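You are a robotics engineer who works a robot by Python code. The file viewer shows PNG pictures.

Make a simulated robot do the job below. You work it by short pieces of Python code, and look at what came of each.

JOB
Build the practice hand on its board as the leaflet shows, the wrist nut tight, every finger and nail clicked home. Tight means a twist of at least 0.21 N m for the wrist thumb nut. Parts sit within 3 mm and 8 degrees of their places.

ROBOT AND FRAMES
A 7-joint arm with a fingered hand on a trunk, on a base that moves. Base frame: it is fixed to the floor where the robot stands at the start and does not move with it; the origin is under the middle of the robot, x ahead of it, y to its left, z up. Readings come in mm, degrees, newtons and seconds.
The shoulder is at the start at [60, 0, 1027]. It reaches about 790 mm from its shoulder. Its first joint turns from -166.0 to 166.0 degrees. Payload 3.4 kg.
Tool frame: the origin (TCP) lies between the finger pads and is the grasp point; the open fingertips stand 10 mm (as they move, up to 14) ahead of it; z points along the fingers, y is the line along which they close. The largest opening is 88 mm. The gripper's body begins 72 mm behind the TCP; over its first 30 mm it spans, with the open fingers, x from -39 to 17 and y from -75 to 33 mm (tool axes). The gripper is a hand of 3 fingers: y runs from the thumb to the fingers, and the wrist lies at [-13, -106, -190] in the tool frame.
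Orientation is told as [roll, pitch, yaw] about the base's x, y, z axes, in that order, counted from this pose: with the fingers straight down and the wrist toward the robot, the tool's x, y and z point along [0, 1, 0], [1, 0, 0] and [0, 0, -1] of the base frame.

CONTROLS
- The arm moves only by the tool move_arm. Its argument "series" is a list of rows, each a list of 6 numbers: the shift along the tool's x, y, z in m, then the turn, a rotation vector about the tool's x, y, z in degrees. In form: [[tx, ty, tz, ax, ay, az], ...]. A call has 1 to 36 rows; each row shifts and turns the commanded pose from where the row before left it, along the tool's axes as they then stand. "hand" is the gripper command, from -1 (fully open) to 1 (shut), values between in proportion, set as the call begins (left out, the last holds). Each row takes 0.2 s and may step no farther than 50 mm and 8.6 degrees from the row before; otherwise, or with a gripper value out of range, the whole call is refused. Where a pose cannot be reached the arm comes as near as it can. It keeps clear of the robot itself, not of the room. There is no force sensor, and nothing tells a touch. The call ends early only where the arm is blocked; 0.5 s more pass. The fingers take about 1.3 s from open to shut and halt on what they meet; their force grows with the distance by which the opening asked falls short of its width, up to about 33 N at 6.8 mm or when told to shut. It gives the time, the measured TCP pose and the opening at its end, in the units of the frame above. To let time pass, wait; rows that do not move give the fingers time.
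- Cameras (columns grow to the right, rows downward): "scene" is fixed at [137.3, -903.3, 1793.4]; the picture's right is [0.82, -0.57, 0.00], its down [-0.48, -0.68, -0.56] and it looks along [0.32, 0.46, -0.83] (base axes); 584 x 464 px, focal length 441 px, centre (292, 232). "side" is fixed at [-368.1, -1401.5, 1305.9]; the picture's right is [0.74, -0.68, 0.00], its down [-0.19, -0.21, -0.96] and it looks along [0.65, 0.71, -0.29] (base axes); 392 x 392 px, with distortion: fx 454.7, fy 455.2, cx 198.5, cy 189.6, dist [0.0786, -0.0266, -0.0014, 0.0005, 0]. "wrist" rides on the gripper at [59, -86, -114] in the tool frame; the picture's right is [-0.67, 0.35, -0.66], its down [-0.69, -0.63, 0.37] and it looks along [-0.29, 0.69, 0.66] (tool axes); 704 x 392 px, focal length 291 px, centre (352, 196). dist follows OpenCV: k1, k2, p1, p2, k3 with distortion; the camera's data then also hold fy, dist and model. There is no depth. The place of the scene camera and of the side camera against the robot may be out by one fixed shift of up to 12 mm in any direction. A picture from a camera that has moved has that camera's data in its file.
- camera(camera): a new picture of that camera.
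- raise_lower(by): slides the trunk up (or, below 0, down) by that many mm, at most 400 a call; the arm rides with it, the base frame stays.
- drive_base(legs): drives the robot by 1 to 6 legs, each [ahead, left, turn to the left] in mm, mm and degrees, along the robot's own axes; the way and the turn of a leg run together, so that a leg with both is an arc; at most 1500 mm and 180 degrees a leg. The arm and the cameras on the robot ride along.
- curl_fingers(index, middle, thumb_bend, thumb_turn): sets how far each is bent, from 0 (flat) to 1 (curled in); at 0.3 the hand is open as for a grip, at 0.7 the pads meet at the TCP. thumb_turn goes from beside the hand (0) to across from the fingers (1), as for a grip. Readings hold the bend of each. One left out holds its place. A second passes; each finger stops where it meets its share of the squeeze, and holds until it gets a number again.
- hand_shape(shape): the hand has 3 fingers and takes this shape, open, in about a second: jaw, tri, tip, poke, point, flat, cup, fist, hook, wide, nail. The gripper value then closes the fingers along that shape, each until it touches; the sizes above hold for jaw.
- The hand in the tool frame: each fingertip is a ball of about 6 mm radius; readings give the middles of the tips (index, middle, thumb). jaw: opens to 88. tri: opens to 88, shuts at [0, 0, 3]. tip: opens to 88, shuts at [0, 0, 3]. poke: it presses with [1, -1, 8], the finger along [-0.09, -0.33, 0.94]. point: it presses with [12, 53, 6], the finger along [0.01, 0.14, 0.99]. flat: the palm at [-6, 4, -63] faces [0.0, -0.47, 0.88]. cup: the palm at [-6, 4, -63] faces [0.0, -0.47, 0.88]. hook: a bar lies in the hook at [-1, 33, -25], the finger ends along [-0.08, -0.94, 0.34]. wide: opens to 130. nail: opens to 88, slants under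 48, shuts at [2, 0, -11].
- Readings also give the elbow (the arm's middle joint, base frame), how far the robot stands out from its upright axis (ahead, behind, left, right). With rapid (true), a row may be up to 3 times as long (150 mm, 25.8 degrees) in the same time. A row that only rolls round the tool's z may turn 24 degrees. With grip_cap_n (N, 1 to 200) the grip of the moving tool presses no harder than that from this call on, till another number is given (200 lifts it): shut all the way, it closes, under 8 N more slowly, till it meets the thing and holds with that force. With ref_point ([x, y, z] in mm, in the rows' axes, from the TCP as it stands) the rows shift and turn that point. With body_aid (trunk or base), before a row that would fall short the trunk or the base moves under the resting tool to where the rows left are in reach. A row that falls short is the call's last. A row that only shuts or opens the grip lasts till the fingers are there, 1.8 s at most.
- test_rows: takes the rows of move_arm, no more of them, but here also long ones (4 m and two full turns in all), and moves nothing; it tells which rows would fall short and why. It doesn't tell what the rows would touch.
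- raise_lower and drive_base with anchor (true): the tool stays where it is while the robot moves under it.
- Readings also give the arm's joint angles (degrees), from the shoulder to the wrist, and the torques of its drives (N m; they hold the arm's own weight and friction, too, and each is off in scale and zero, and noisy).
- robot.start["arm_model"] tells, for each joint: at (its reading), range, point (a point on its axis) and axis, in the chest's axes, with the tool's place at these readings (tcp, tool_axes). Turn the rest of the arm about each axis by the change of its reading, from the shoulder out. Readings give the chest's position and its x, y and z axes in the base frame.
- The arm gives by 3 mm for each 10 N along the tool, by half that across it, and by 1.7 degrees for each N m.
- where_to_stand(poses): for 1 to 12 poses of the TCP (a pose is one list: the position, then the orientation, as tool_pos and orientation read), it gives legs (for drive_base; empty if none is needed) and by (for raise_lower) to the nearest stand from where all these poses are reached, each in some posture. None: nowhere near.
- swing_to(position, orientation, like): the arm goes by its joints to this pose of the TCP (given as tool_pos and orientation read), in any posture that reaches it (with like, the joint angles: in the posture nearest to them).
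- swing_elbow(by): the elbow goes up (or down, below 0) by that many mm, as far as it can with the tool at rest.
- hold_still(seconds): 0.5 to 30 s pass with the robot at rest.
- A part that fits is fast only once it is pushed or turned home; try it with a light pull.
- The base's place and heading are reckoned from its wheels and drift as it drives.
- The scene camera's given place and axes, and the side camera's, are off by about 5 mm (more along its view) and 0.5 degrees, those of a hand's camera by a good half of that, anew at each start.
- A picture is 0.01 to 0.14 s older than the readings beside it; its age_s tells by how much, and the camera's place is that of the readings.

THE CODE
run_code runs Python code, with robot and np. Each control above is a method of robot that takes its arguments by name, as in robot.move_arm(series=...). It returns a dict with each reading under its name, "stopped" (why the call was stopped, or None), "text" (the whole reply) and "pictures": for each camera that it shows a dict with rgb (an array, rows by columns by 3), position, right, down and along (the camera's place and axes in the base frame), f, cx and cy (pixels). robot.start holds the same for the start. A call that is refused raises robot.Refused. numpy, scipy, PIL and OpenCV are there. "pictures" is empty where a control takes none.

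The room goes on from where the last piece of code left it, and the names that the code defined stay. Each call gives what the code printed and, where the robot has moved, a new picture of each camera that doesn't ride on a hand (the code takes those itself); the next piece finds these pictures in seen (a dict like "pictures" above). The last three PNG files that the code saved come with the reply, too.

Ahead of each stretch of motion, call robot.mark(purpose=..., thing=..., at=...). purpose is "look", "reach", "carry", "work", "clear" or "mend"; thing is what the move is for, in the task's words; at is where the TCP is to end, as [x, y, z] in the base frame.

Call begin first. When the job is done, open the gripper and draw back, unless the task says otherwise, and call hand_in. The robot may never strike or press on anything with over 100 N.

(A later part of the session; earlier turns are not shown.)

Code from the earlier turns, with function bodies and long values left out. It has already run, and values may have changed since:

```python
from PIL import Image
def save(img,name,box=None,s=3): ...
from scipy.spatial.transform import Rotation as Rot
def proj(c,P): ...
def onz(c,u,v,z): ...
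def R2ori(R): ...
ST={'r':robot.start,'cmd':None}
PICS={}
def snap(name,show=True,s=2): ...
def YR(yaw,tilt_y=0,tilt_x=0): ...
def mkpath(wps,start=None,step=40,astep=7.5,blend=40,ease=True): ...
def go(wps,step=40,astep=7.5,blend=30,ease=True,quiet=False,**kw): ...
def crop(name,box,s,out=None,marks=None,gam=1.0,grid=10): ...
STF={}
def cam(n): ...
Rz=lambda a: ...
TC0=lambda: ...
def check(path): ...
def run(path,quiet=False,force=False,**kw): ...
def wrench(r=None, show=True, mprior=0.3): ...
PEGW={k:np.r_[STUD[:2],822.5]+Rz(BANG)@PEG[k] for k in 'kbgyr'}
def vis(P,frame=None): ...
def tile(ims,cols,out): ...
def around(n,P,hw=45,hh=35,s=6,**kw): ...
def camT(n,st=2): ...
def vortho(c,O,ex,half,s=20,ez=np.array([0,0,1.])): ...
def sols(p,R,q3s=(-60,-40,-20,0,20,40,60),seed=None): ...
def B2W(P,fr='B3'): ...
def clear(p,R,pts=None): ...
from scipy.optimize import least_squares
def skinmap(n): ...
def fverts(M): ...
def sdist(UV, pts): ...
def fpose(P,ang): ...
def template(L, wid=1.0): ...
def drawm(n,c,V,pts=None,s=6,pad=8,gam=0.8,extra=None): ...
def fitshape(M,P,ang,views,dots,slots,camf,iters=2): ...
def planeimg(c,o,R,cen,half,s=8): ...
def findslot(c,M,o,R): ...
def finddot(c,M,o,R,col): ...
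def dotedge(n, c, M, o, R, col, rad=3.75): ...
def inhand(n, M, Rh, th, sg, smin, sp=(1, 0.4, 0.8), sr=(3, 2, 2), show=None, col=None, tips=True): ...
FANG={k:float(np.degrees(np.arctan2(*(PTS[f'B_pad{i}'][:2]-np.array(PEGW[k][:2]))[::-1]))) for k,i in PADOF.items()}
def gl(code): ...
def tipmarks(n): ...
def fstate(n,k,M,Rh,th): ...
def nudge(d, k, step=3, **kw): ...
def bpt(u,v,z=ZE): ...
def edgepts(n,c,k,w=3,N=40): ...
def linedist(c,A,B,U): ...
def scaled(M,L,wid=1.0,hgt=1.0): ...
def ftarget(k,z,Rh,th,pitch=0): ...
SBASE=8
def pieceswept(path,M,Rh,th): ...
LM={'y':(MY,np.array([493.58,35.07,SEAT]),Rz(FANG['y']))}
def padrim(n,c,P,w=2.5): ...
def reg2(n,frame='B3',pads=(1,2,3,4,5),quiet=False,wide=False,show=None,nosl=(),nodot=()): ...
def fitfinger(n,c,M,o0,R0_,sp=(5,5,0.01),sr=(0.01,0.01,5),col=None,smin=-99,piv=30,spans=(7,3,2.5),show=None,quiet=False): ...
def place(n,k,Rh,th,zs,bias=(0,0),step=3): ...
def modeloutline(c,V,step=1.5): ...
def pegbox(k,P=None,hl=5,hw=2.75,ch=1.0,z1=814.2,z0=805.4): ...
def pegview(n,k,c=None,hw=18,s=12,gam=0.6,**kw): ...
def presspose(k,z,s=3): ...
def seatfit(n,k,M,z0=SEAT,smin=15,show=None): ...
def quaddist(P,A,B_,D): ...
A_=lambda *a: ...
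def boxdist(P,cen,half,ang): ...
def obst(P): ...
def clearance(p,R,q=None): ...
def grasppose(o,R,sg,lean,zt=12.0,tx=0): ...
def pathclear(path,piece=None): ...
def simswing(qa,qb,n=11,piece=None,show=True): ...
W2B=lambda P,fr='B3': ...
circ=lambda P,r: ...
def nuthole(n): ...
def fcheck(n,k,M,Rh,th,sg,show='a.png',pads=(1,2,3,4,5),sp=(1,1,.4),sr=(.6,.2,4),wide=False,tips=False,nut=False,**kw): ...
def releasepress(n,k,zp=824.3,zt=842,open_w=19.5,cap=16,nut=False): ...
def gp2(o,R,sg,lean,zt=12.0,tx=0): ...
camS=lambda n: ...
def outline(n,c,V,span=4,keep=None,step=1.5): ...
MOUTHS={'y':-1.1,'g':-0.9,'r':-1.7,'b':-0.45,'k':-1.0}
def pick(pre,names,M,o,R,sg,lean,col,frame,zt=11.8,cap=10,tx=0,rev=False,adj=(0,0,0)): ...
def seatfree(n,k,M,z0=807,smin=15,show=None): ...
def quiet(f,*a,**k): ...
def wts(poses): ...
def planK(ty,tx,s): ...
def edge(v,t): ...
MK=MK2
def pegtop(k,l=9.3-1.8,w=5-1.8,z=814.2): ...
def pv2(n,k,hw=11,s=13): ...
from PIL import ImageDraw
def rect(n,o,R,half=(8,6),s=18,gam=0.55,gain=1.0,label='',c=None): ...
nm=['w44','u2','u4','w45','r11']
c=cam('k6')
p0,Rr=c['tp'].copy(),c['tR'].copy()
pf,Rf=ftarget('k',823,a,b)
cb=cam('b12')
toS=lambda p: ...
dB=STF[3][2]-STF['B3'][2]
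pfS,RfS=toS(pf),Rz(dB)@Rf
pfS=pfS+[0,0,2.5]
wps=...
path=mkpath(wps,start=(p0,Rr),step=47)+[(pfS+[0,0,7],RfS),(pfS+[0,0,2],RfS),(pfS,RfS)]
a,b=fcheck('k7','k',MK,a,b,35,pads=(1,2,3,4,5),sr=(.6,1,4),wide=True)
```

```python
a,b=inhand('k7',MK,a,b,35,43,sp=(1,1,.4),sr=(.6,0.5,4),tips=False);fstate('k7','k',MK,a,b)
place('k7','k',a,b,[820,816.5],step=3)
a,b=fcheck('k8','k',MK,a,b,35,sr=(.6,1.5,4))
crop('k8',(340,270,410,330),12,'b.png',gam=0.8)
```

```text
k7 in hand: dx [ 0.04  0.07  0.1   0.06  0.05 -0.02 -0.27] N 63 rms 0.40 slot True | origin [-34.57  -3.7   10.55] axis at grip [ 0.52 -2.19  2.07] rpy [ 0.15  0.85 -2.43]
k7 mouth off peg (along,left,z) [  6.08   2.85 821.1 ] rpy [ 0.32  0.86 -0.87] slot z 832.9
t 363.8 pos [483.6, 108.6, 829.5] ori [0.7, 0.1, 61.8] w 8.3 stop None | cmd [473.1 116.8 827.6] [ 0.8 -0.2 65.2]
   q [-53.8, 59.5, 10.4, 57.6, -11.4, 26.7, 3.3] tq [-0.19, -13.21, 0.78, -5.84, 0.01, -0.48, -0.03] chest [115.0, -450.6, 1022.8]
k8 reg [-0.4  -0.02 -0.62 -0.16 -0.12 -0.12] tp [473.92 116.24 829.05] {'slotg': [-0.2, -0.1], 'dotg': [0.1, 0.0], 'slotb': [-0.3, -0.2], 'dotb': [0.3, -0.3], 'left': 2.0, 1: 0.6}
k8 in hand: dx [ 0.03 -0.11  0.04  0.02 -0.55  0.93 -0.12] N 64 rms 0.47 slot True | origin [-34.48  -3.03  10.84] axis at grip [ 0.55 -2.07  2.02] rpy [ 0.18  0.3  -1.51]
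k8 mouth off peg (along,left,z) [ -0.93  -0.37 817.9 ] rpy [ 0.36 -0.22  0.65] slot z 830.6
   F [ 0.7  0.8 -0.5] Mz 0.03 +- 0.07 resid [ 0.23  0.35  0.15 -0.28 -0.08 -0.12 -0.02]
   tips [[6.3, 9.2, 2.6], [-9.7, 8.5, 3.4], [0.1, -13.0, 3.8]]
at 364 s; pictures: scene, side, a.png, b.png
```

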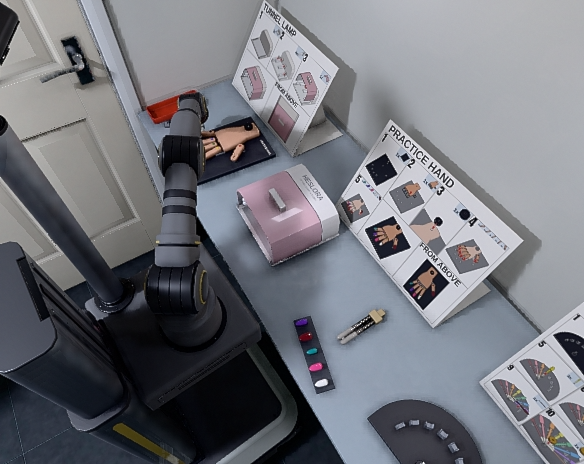

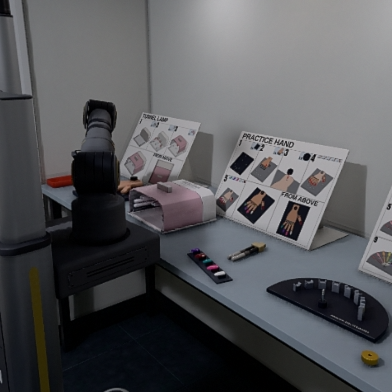

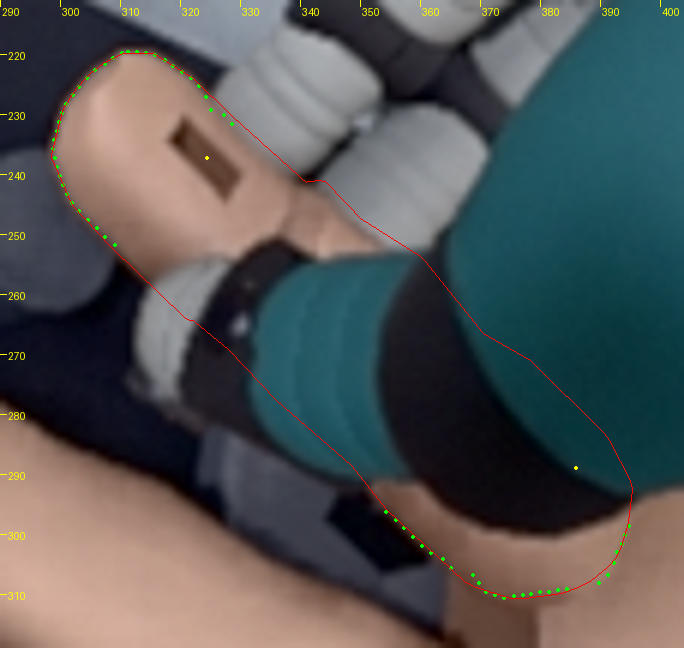

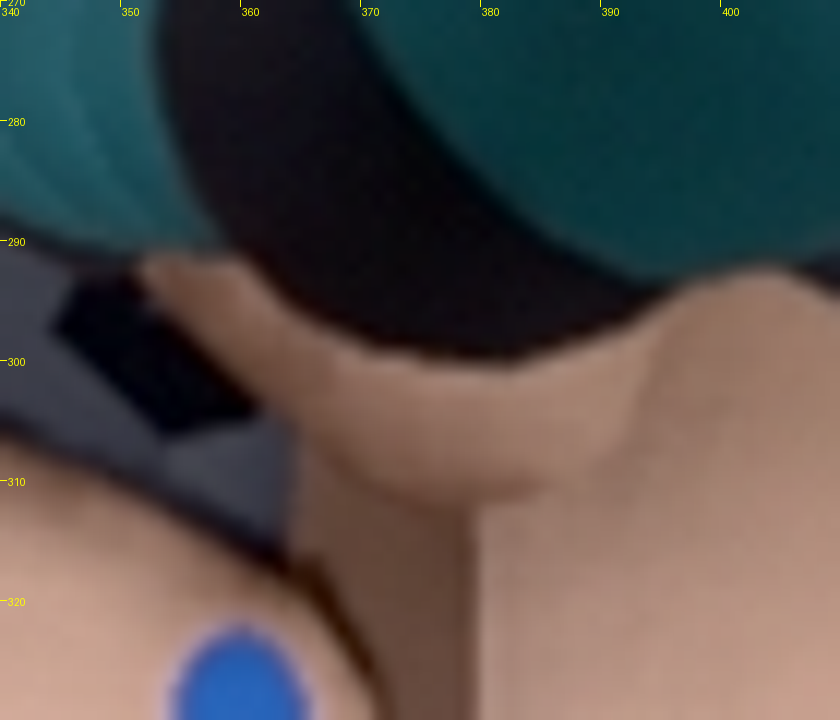

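```python
for n,pts in (('k8',[(344.2,297.3),(354,306.4)]),):
    for z in (805.6,806.3):
        print(z,[ (Rz(-FANG['k'])@(onz(cam(n),*u,z)-PEGW['k']))[:2] for u in pts])
# in-hand fit with the base's end outline picked by eye
def inhand2(n,M,Rh,th,sg,smin,extra,sp=(1,1,.4),sr=(.6,1.5,4),drop=None):
    c=dict(TC0());c['rgb']=PICS[n]['rgb'];V0=fverts(M);pv=A_(sg,0,9)
    ss=np.linspace(-10,M['s'][-1],80);ax=proj(c,th+np.c_[ss,0*ss,0*ss+9]@Rh.T)
    E=outline(n,c,V0@Rh.T+th,2.5,keep=lambda p:not(SBASE<ss[np.argmin(np.linalg.norm(ax-p,axis=1))]<=smin) and not(drop and drop(p)))
    E=np.r_[E,np.array(extra)];us=findslot(c,M,th,Rh)
    def un(x):
        R=Rh@Rot.from_rotvec(np.radians(x[3:6])).as_matrix();return th+Rh@(pv+x[:3])-R@pv,R
    def res(x):
        o,R=un(x);return np.concatenate([sdist(proj(c,V0@R.T+o),E)-x[6],(proj(c,o+R@[M['L'],0,M['zs']])-us)/0.2,x[:3]/np.array(sp),x[3:6]/np.array(sr),[x[6]/.7]])
    s=least_squares(res,np.zeros(7),loss='soft_l1',f_scale=1.5);o,R=un(s.x)
    print(n,s.x.round(2),o.round(2),Rot.from_matrix(np.diag([1,-1,-1.])@R).as_euler('xyz',degrees=True).round(2),'rms',np.sqrt(np.mean(res(s.x)[:len(E)]**2)).round(2));return R,o
ex=[(366.5,307.2),(369,309.2),(372,310.8),(375,311.6),(378,311.9),(381,311.7),(384,311.1),(387,309.9),(390,308),(392,305.5),(393.3,302.5),(394.3,299.5)]
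a,b=inhand2('k8',MK,a,b,35,43,ex,drop=lambda p:p[0]>365 and p[1]>290);fstate('k8','k',MK,a,b)
aK,bK=a.copy(),b.copy()
tile([crop(n,(335,265,415,335),8,gam=0.6) for n in ('k6','k8','b10','b11')],2,'a.png')
```

```text
805.6 [array([3.8, 2.8]), array([-5. ,  2.9])]
806.3 [array([4.2, 3.2]), array([-4.6,  3.3])]
k8 [-0.   0.1  0.1  0.   0.5 -0.8 -0.2] [-34.5  -3.7  10.5] [ 0.2  0.8 -2.3] rms 0.31
k8 mouth off peg (along,left,z) [ -1.02   0.29 818.29] rpy [ 0.36  0.25 -0.17] slot z 830.6
at 364 s; pictures: a.png
```

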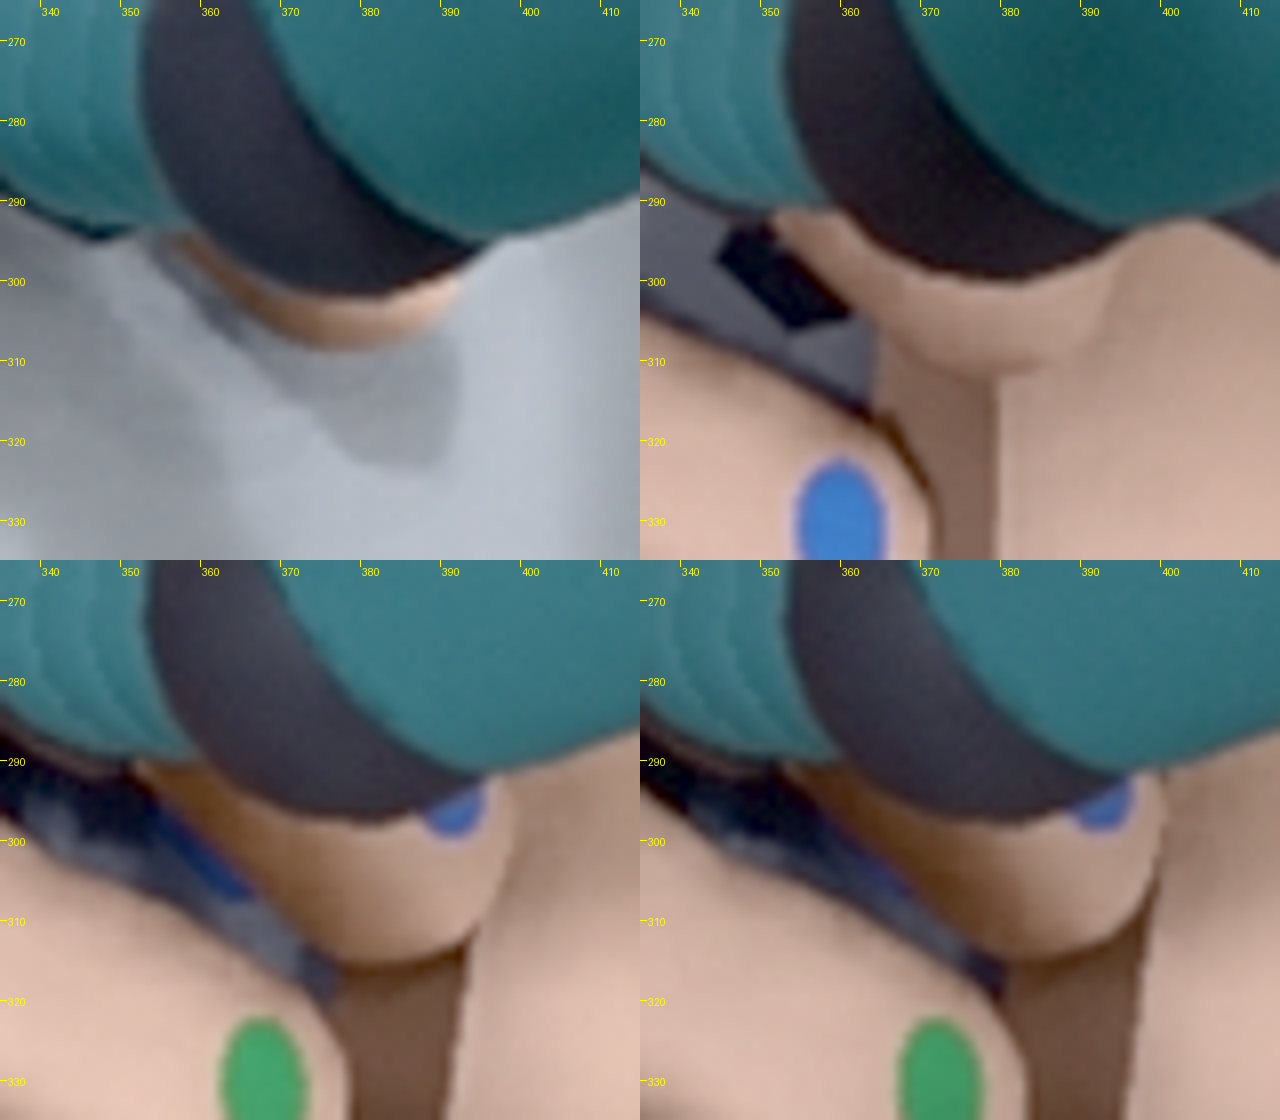

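```python
for n,pts in (('b10',[(363.6,307.6),(355,299.3)]),):
    for z in (805.6,806.3):
        print(z,[ (Rz(-FANG['b'])@(onz(cam(n),*u,z)-PEGW['b']))[:2] for u in pts])
ims=[]
for n,k in (('b4','b'),('b5','b'),('b10','b'),('k7','k'),('k8','k')):
    ims.append(rect(n,np.r_[PEGW[k][:2],805.8],Rz(FANG[k]),half=(10,8),s=22,gam=0.5,gain=1.7,label=k))
tile(ims,3,'a.png')
```

```text
805.6 [array([-4.9,  2.1]), array([3.1, 1.9])]
806.3 [array([-4.4,  2.6]), array([3.6, 2.4])]
at 364 s; pictures: a.png
```

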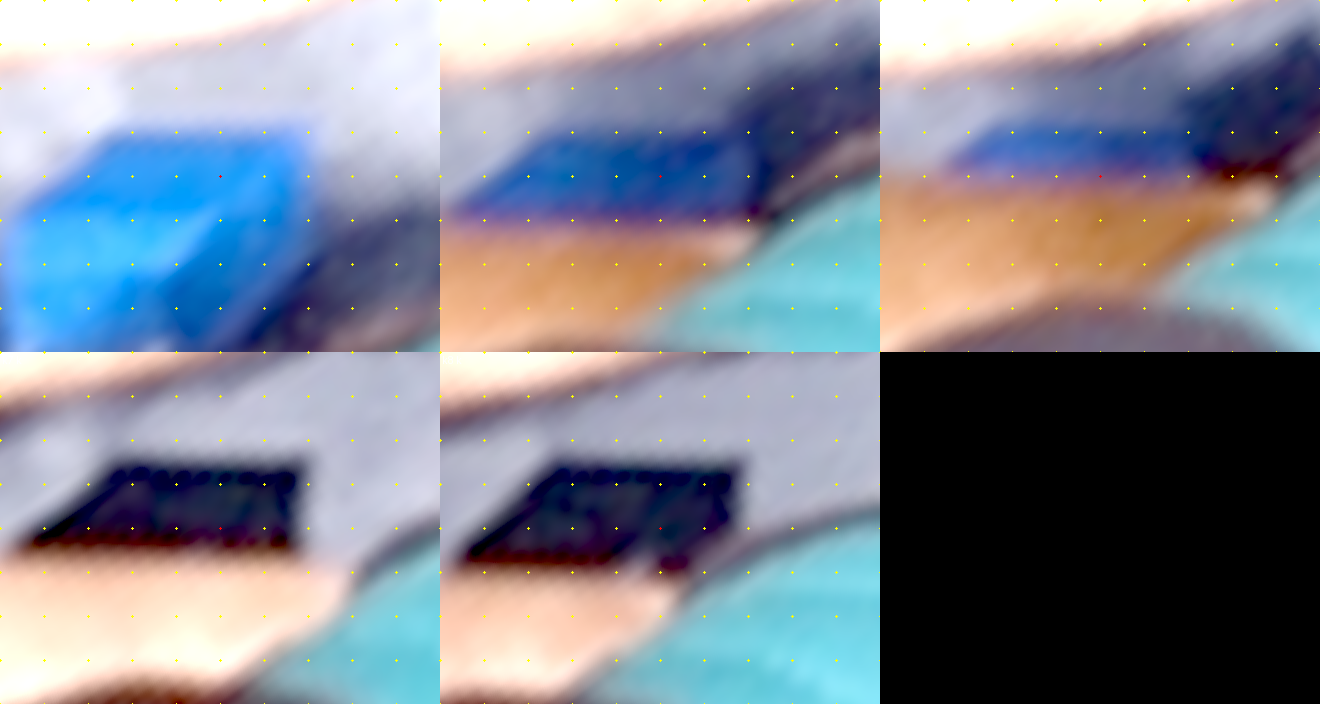

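```python
p,R=ST['cmd'];p1=p+Rz(FANG['k'])@[0.8,-0.2,0]
go([(p1+[0,0,-0.5],R),(p1+[0,0,-3.6],R)],step=1.8,blend=0.6)
def kcheck(n,a,b,sr=(.6,1.5,4)):
    snap(n,False);reg2(n,pads=(1,2,3,4,5))
    a,b=inhand(n,MK,a,b,35,43,sp=(1,1,.4),sr=sr,tips=False,show='a.png');fstate(n,'k',MK,a,b);fstate(n,'k',MK,aK,bK);wrench()
    crop(n,(340,270,410,330),12,'b.png',gam=0.8);return a,b
a,b=kcheck('k9',aK,bK)
```

```text
t 364.8 pos [483.1, 110.4, 825.6] ori [0.7, 0.0, 61.8] w 8.3 stop None | cmd [472.4 117.3 824. ] [ 0.8 -0.2 65.2]
   q [-53.9, 60.1, 10.3, 57.1, -11.5, 26.5, 3.4] tq [-0.62, -13.42, 0.81, -5.8, 0.0, -0.34, -0.02] chest [115.0, -450.7, 1022.8]
k9 reg [ 0.58  0.09 -0.06 -0.15 -0.09  0.03] tp [473.85 117.18 825.47] {'slotg': [-0.2, -0.0], 'slotb': [-0.2, -0.2], 'dotb': [0.5, -0.3], 'left': 1.7, 1: 1.1}
k9 in hand: dx [ 0.07 -0.04  0.04 -0.01 -0.46  0.74 -0.16] N 66 rms 0.47 slot True | origin [-34.42  -3.18  10.71] axis at grip [ 0.61 -2.18  1.89] rpy [ 0.17  0.3  -1.59]
k9 mouth off peg (along,left,z) [ -0.39  -1.04 814.43] rpy [ 0.27 -0.25  0.57] slot z 827.1
k9 mouth off peg (along,left,z) [ -0.53  -0.54 814.68] rpy [ 0.28  0.22 -0.16] slot z 827.0
   F [-0.2  0.1  0.1] Mz 0.00 +- 0.07 resid [-0.2   0.17  0.18 -0.25 -0.08  0.03 -0.01]
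at 365 s; pictures: scene, side, a.png, b.png
```

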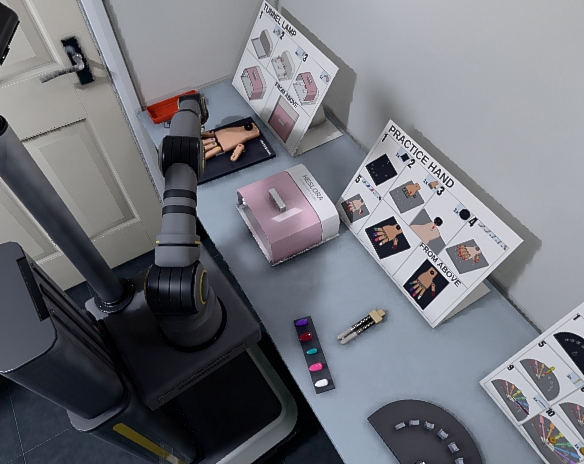

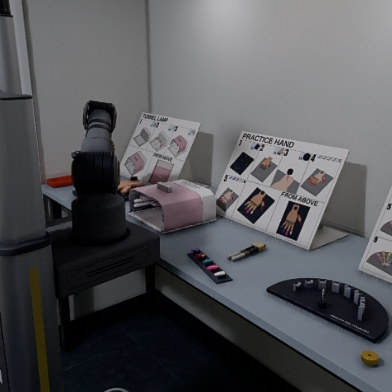

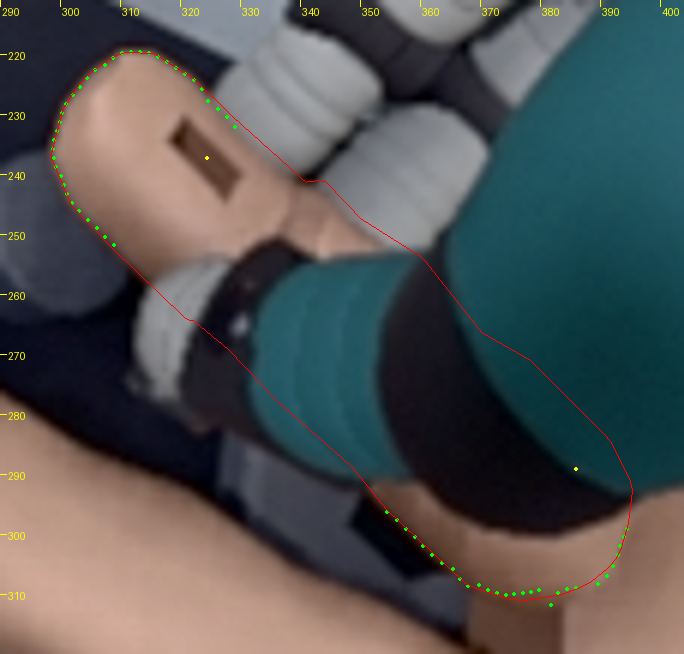

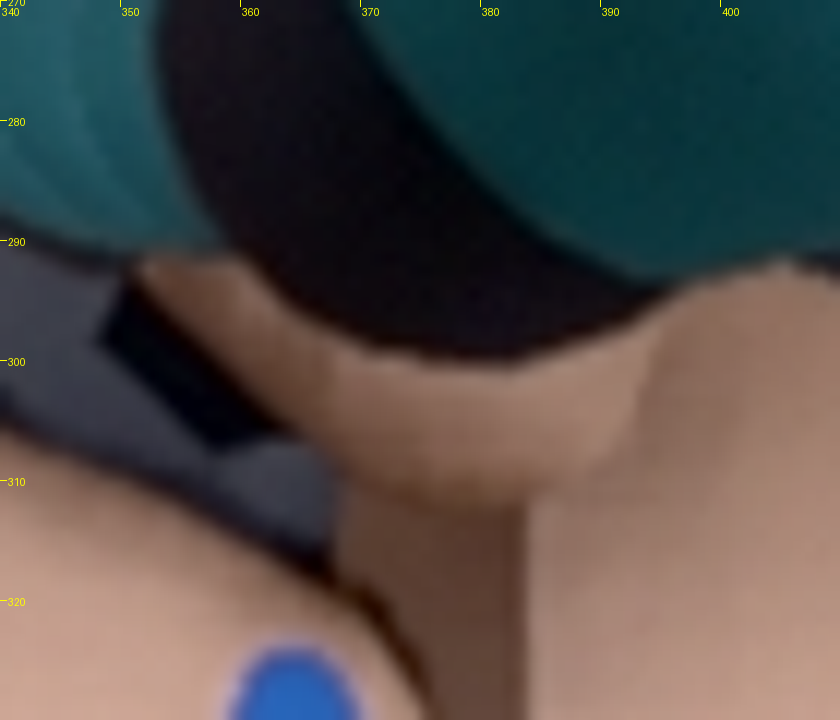

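```python
p,R=ST['cmd'];p1=p+Rz(FANG['k'])@[0.35,0.7,0]
go([(p1,R),(p1+[0,0,-4.6],R)],step=1.6,blend=0.6)
a,b=kcheck('k10',aK,bK)
```

```text
t 366.0 pos [480.4, 110.0, 822.0] ori [0.7, 0.0, 61.8] w 8.4 stop None | cmd [471.8 116.8 819.4] [ 0.8 -0.2 65.2]
   q [-54.0, 60.2, 10.2, 57.7, -11.5, 25.9, 3.6] tq [0.62, -12.8, 0.28, -5.04, -0.1, -0.36, -0.07] chest [114.9, -450.6, 1022.8]
k10 reg [ 0.63  0.02  0.03 -0.16 -0.04  0.07] tp [472.79 116.94 821.71] {'slotg': [-0.1, -0.0], 'slotb': [-0.0, -0.3], 'dotb': [0.8, -0.2], 'left': 1.1}
k10 in hand: dx [ 0.11  0.12  0.12 -0.26  2.33 -0.12 -0.31] N 70 rms 0.45 slot True | origin [-34.74  -3.84   8.91] axis at grip [ 0.66 -2.34  1.81] rpy [-0.08  3.09 -2.44]
k10 mouth off peg (along,left,z) [  0.09   0.27 812.52] rpy [ 0.05  2.56 -0.2 ] slot z 823.0
k10 mouth off peg (along,left,z) [  0.3    0.12 810.93] rpy [ 0.31  0.24 -0.1 ] slot z 823.2
   F [ 1.5  0.2 -1.7] Mz 0.04 +- 0.07 resid [ 1.04  0.79 -0.33  0.49 -0.18  0.01 -0.06]
at 366 s; pictures: scene, side, a.png, b.png
```

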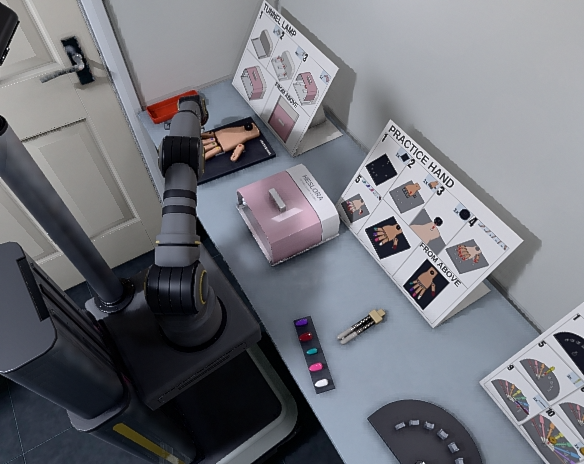

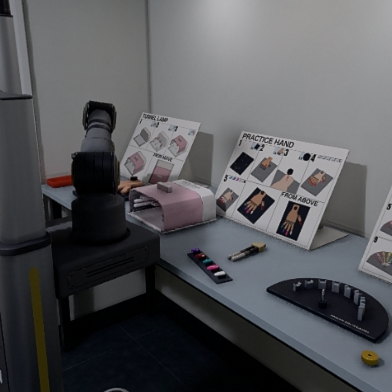

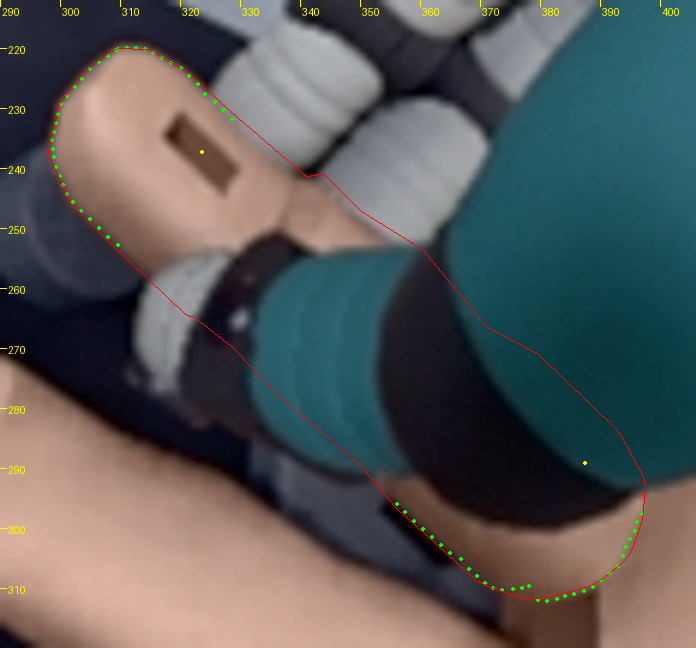

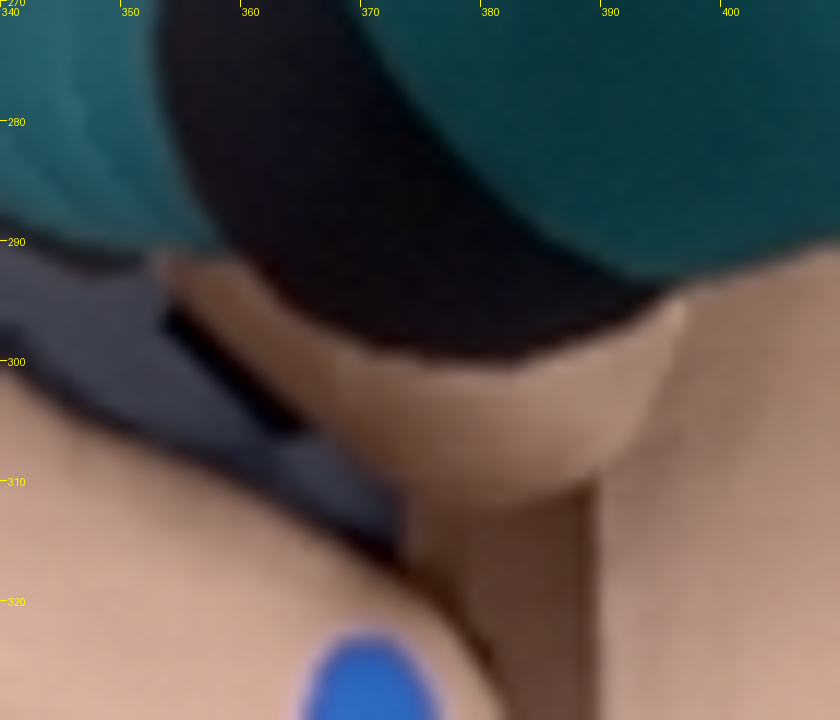

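```python
nudge([-0.15,0,-1.5],'k',step=1.5)
a,b=kcheck('k11',a,b,sr=(.6,2,4))
```

```text
t 366.8 pos [482.2, 110.1, 819.6] ori [0.6, 0.1, 61.7] w 8.4 stop None | cmd [471.9 116.8 817.9] [ 0.8 -0.2 65.2]
   q [-54.2, 60.3, 10.0, 57.8, -11.6, 25.6, 3.8] tq [-0.32, -13.88, 0.74, -5.29, 0.01, -0.44, 0.02] chest [115.0, -450.6, 1022.8]
k11 reg [-1.88 -0.45 -0.43 -0.17 -0.05  0.04] tp [472.33 116.97 819.91] {'slotg': [-0.1, -0.1], 'slotb': [-0.0, -0.2], 'dotb': [0.7, -0.2], 'left': 1.5}
k11 in hand: dx [ 0.02  0.17  0.04 -0.21 -0.09 -0.55 -0.4 ] N 69 rms 0.46 slot True | origin [-34.69  -4.31   8.92] axis at grip [ 0.69 -2.51  1.77] rpy [-0.32  3.   -3.  ]
k11 mouth off peg (along,left,z) [  0.54   0.96 810.72] rpy [-0.1   2.5  -0.77] slot z 821.2
k11 mouth off peg (along,left,z) [  0.72   0.33 809.15] rpy [ 0.39  0.26 -0.11] slot z 821.4
   F [ 0.1  0.2 -0.1] Mz -0.04 +- 0.07 resid [ 0.1  -0.31  0.13  0.24 -0.07 -0.07  0.03]
at 367 s; pictures: scene, side, a.png, b.png
```

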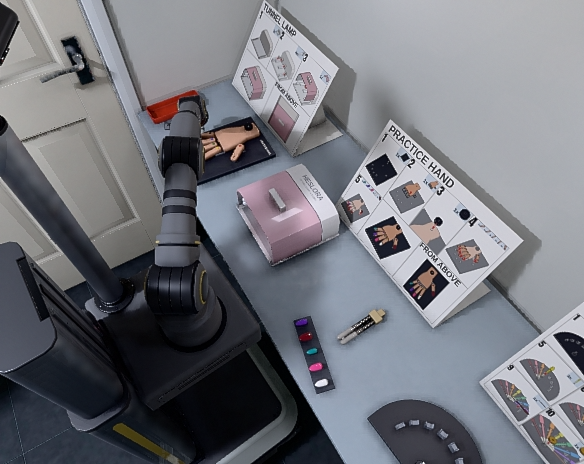

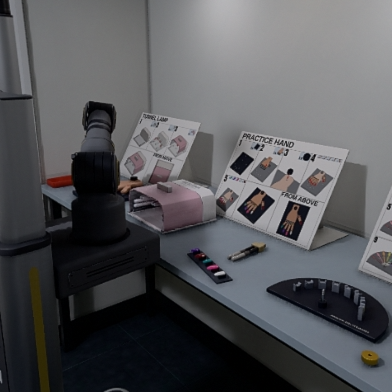

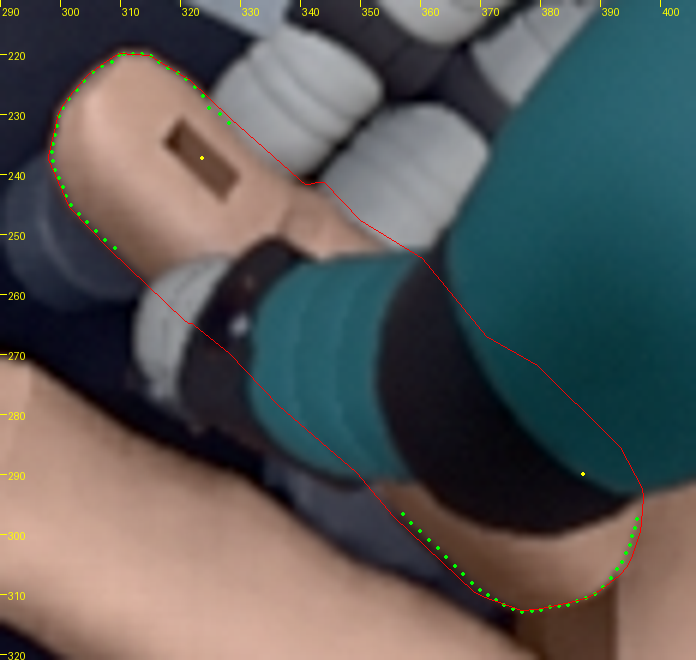

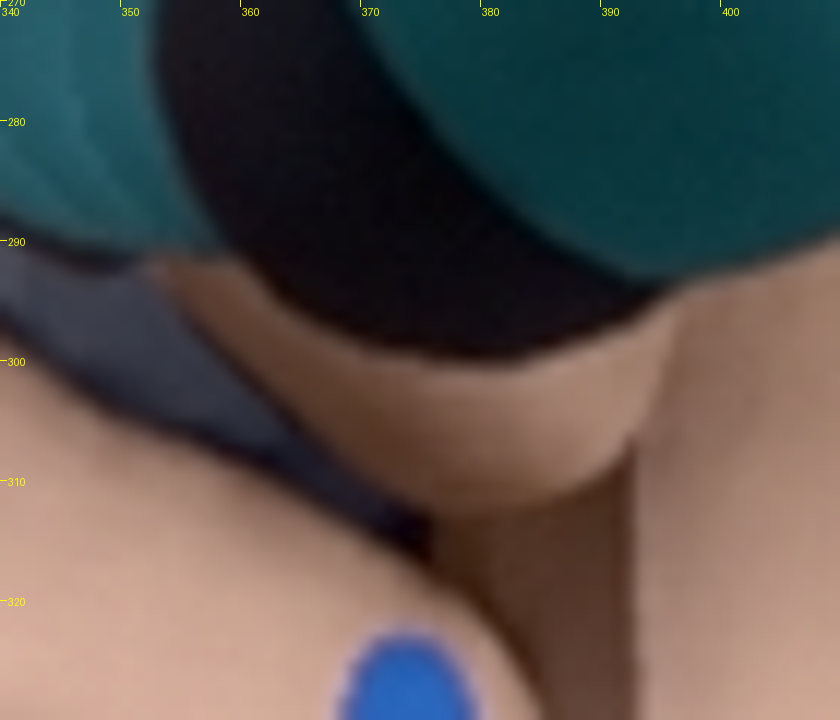

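```python
def presspose(k,z,s=3): return np.r_[PEGW[k][:2],z]+Rz(FANG[k])@[s+1.1,0.9,0],YR(FANG[k]-90)
releasepress('k11','k',zp=818.6,open_w=17.5)
wrench()
snap('k12',False);reg2('k12');print(cam('k12')['tp'],PICS['k12']['tips'].tolist())
for n in ('k11p','k12'):
    o,R=seatfree(n,'k',MK,805.5,15,show='a.png');u=findslot(cam(n),MK,o,R);print(onz(cam(n),*u,818))
save(PICS['k11p']['rgb'],'b.png',None,2)
```

```text
t 368.8 pos [482.7, 109.0, 838.7] ori [0.7, 0.0, 61.8] w 17.5 stop None | cmd [474.1 116.1 839. ] [ 0.5  0.2 65. ]
   q [-53.5, 58.1, 10.6, 58.2, -11.3, 27.5, 3.1] tq [-0.02, -13.88, 0.85, -5.39, 0.01, -0.33, -0.03] chest [115.0, -450.7, 1022.8]
t 369.9 pos [508.4, 92.0, 836.9] ori [0.6, -0.3, 59.8] w 0.0 stop None | cmd [499.3  99.8 837. ] [ 0.   0.  62.8]
   q [-50.6, 57.5, 10.7, 59.9, -10.9, 26.1, 2.1] tq [-0.6, -13.52, 0.56, -5.59, -0.01, -0.36, 0.01] chest [115.0, -450.7, 1022.8]
k11p reg [ 0.72  0.28 -0.02 -0.21 -0.06 -0.14] tp [499.22  99.65 836.83] {'slotg': [-0.3, -0.3], 'dotg': [0.2, 0.1], 'slotb': [-0.0, 0.0], 'dotb': [0.5, -0.3], 'left': 1.9}
t 371.9 pos [509.7, 94.5, 828.2] ori [0.2, -1.1, 59.6] w 0.0 stop None | cmd [499.3  99.8 818.6] [ 0.   0.  62.8]
   q [-51.1, 59.2, 10.1, 58.7, -11.2, 24.8, 2.5] tq [-0.08, -2.09, -1.02, 3.42, -0.3, 2.68, -0.28] chest [114.5, -450.8, 1024.1]
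   F [ -3.   -6.3 -16.8] Mz 0.04 +- 0.08 resid [ 0.34 11.69 -1.6   8.88 -0.38  3.11 -0.27]
k12 reg [ 0.37  0.39 -0.16 -0.22 -0.07  0.12] tp [501.24 103.02 828.72] {'slotg': [-0.2, -0.3], 'dotg': [0.2, 0.1], 'slotb': [-0.0, 0.0], 'dotb': [0.6, -0.3], 'left': 1.9}
[501.2 103.  828.7] [[7.4, -3.6, 0.3], [-8.8, -2.8, 0.4], [0.1, 7.7, -2.0]]
k11p fit dx [ 0.32  0.37 -0.1  -0.07 -0.5   0.16 -0.3 ] N 117 rms 0.45 slot [-0.02 -0.04] dot [] | o [502.39  99.15 805.4 ] rpy [ -0.07  -0.5  152.96]
[463.4 119.2 818. ]
k12 fit dx [ 0.15  0.38  0.06 -0.06  0.11  0.3  -0.26] N 121 rms 0.47 slot [-0.07 -0.03] dot [] | o [502.63  99.02 805.56] rpy [ -0.06   0.11 153.1 ]
[463.4 118.9 818. ]
at 372 s; pictures: scene, side, a.png, b.png
```

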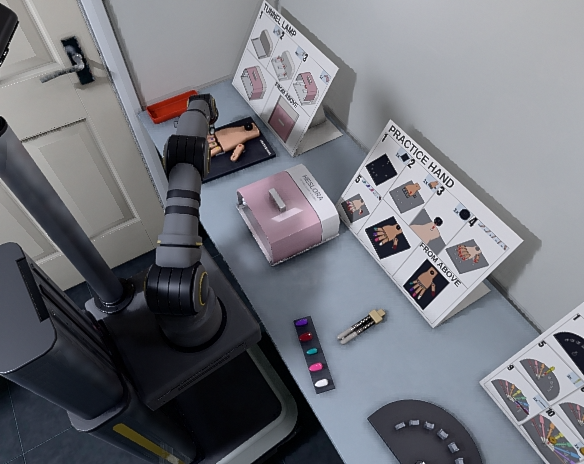

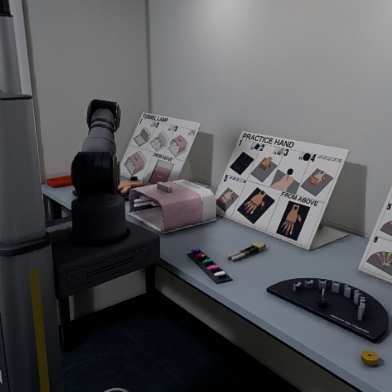

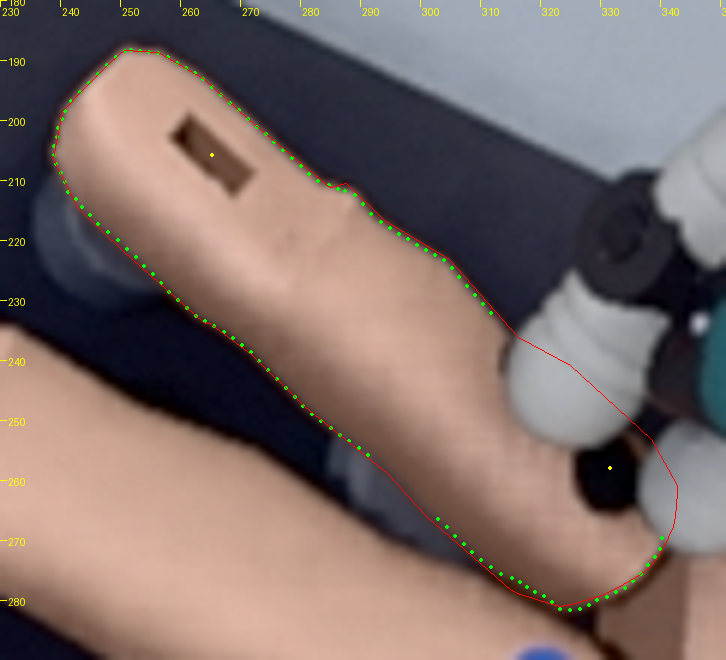

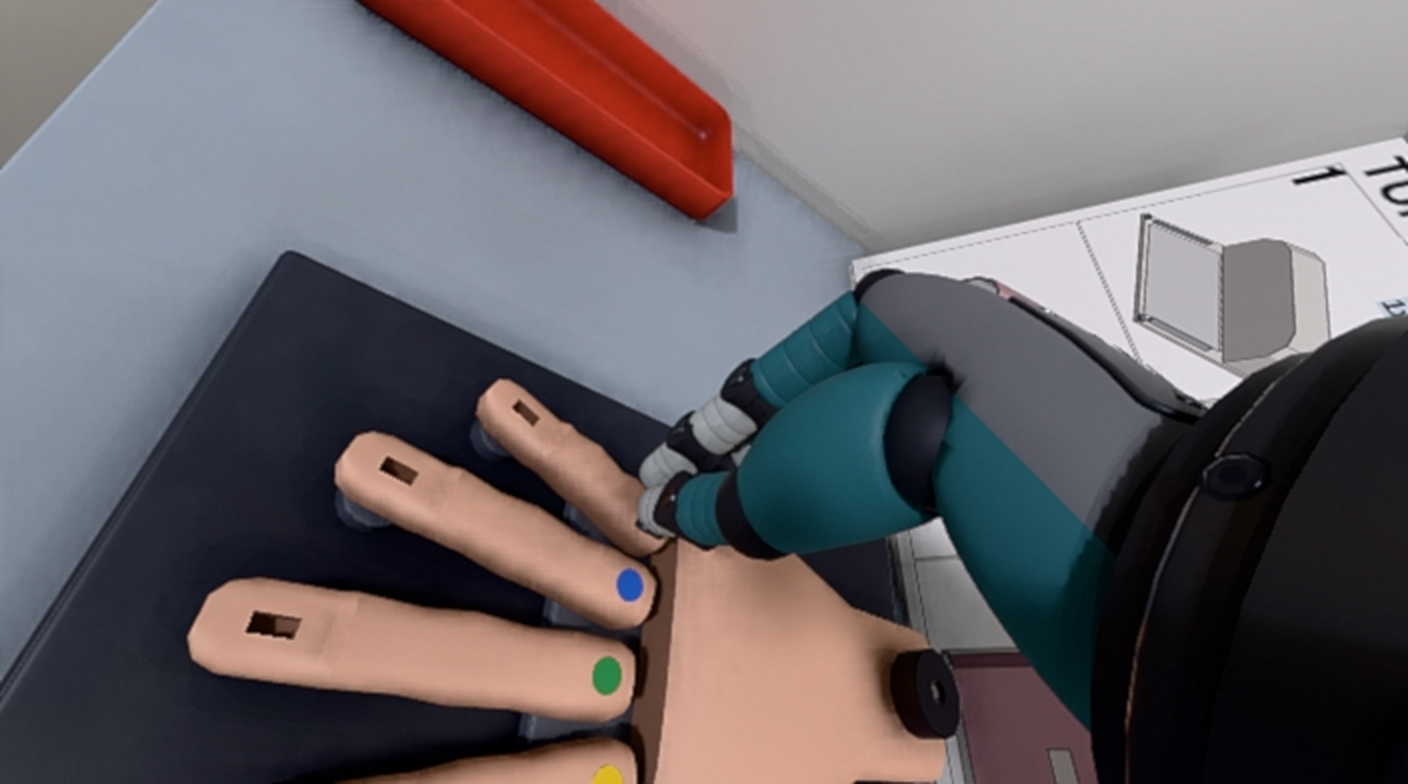

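```python
LM['k']=(MK,A_(502.6,99.0,805.5),Rz(153.05));print(LM['k'][1]+LM['k'][2]@[MK['L'],0,MK['zs']])
V=[v for v in vis([365,-640,795]) if v[3]<420];print(V)
for v in V: print(v[0],cam(v[0])['position'])
save(PICS['b1']['rgb'],'a.png',None,2)
```

```text
[463.4 119.  818. ]
[('w2', 1, [308.0, 329.0], 323), ('w3', 1, [415.0, 205.0], 373), ('w4', 1, [474.0, 213.0], 362), ('w5', 1, [456.0, 224.0], 340), ('w6', 1, [482.0, 209.0], 329), ('w7', 1, [482.0, 209.0], 328), ('w8', 1, [393.0, 220.0], 383), ('b1', 3, [134.0, 28.0], 250)]
w2 [ 363.6 -462.6 1065.7]
w3 [ 621.9 -449.2  987.4]
w4 [ 657.  -464.9  920.6]
w5 [ 637.3 -498.9  942.8]
w6 [ 638.6 -498.5  910.8]
w7 [ 638.1 -498.6  910.9]
w8 [ 617.2 -461.5 1022.2]
b1 [ 423.9 -813.7  965. ]
at 372 s; pictures: a.png
```

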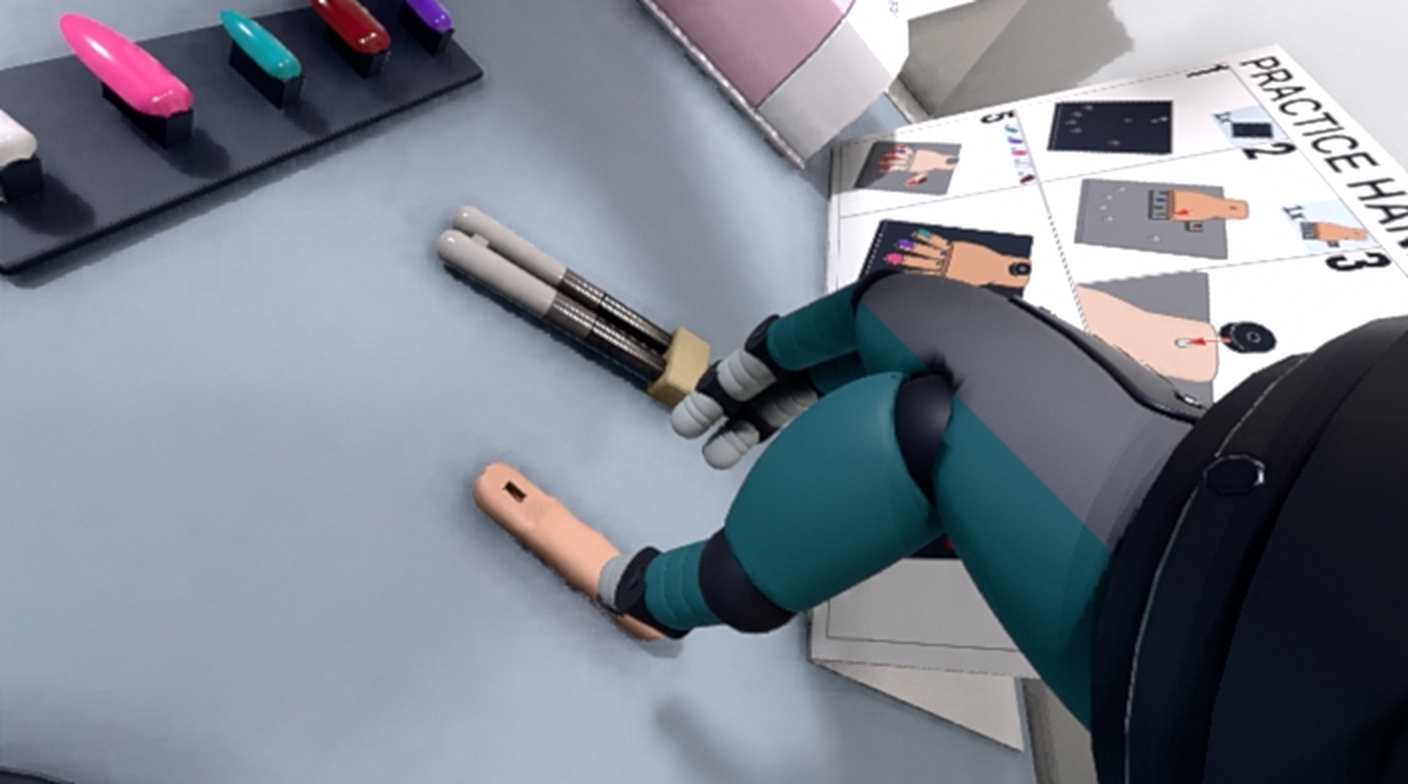

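```python
crop('b1',(0,0,250,140),6,'a.png',gam=0.7)
tile([around(n,A_(365,-640,793),hw=75,hh=50,s=5,gam=0.7) for n in ('w2','w4','w6','w8')],2,'b.png')
print([ (v[0],v[2],v[3]) for v in vis([740,-400,930]) if v[3]<420])
```

```text
[('r0', [494.0, 120.0], 404), ('r1', [583.0, 85.0], 245), ('r2', [691.0, 55.0], 250)]
at 372 s; pictures: a.png, b.png
```

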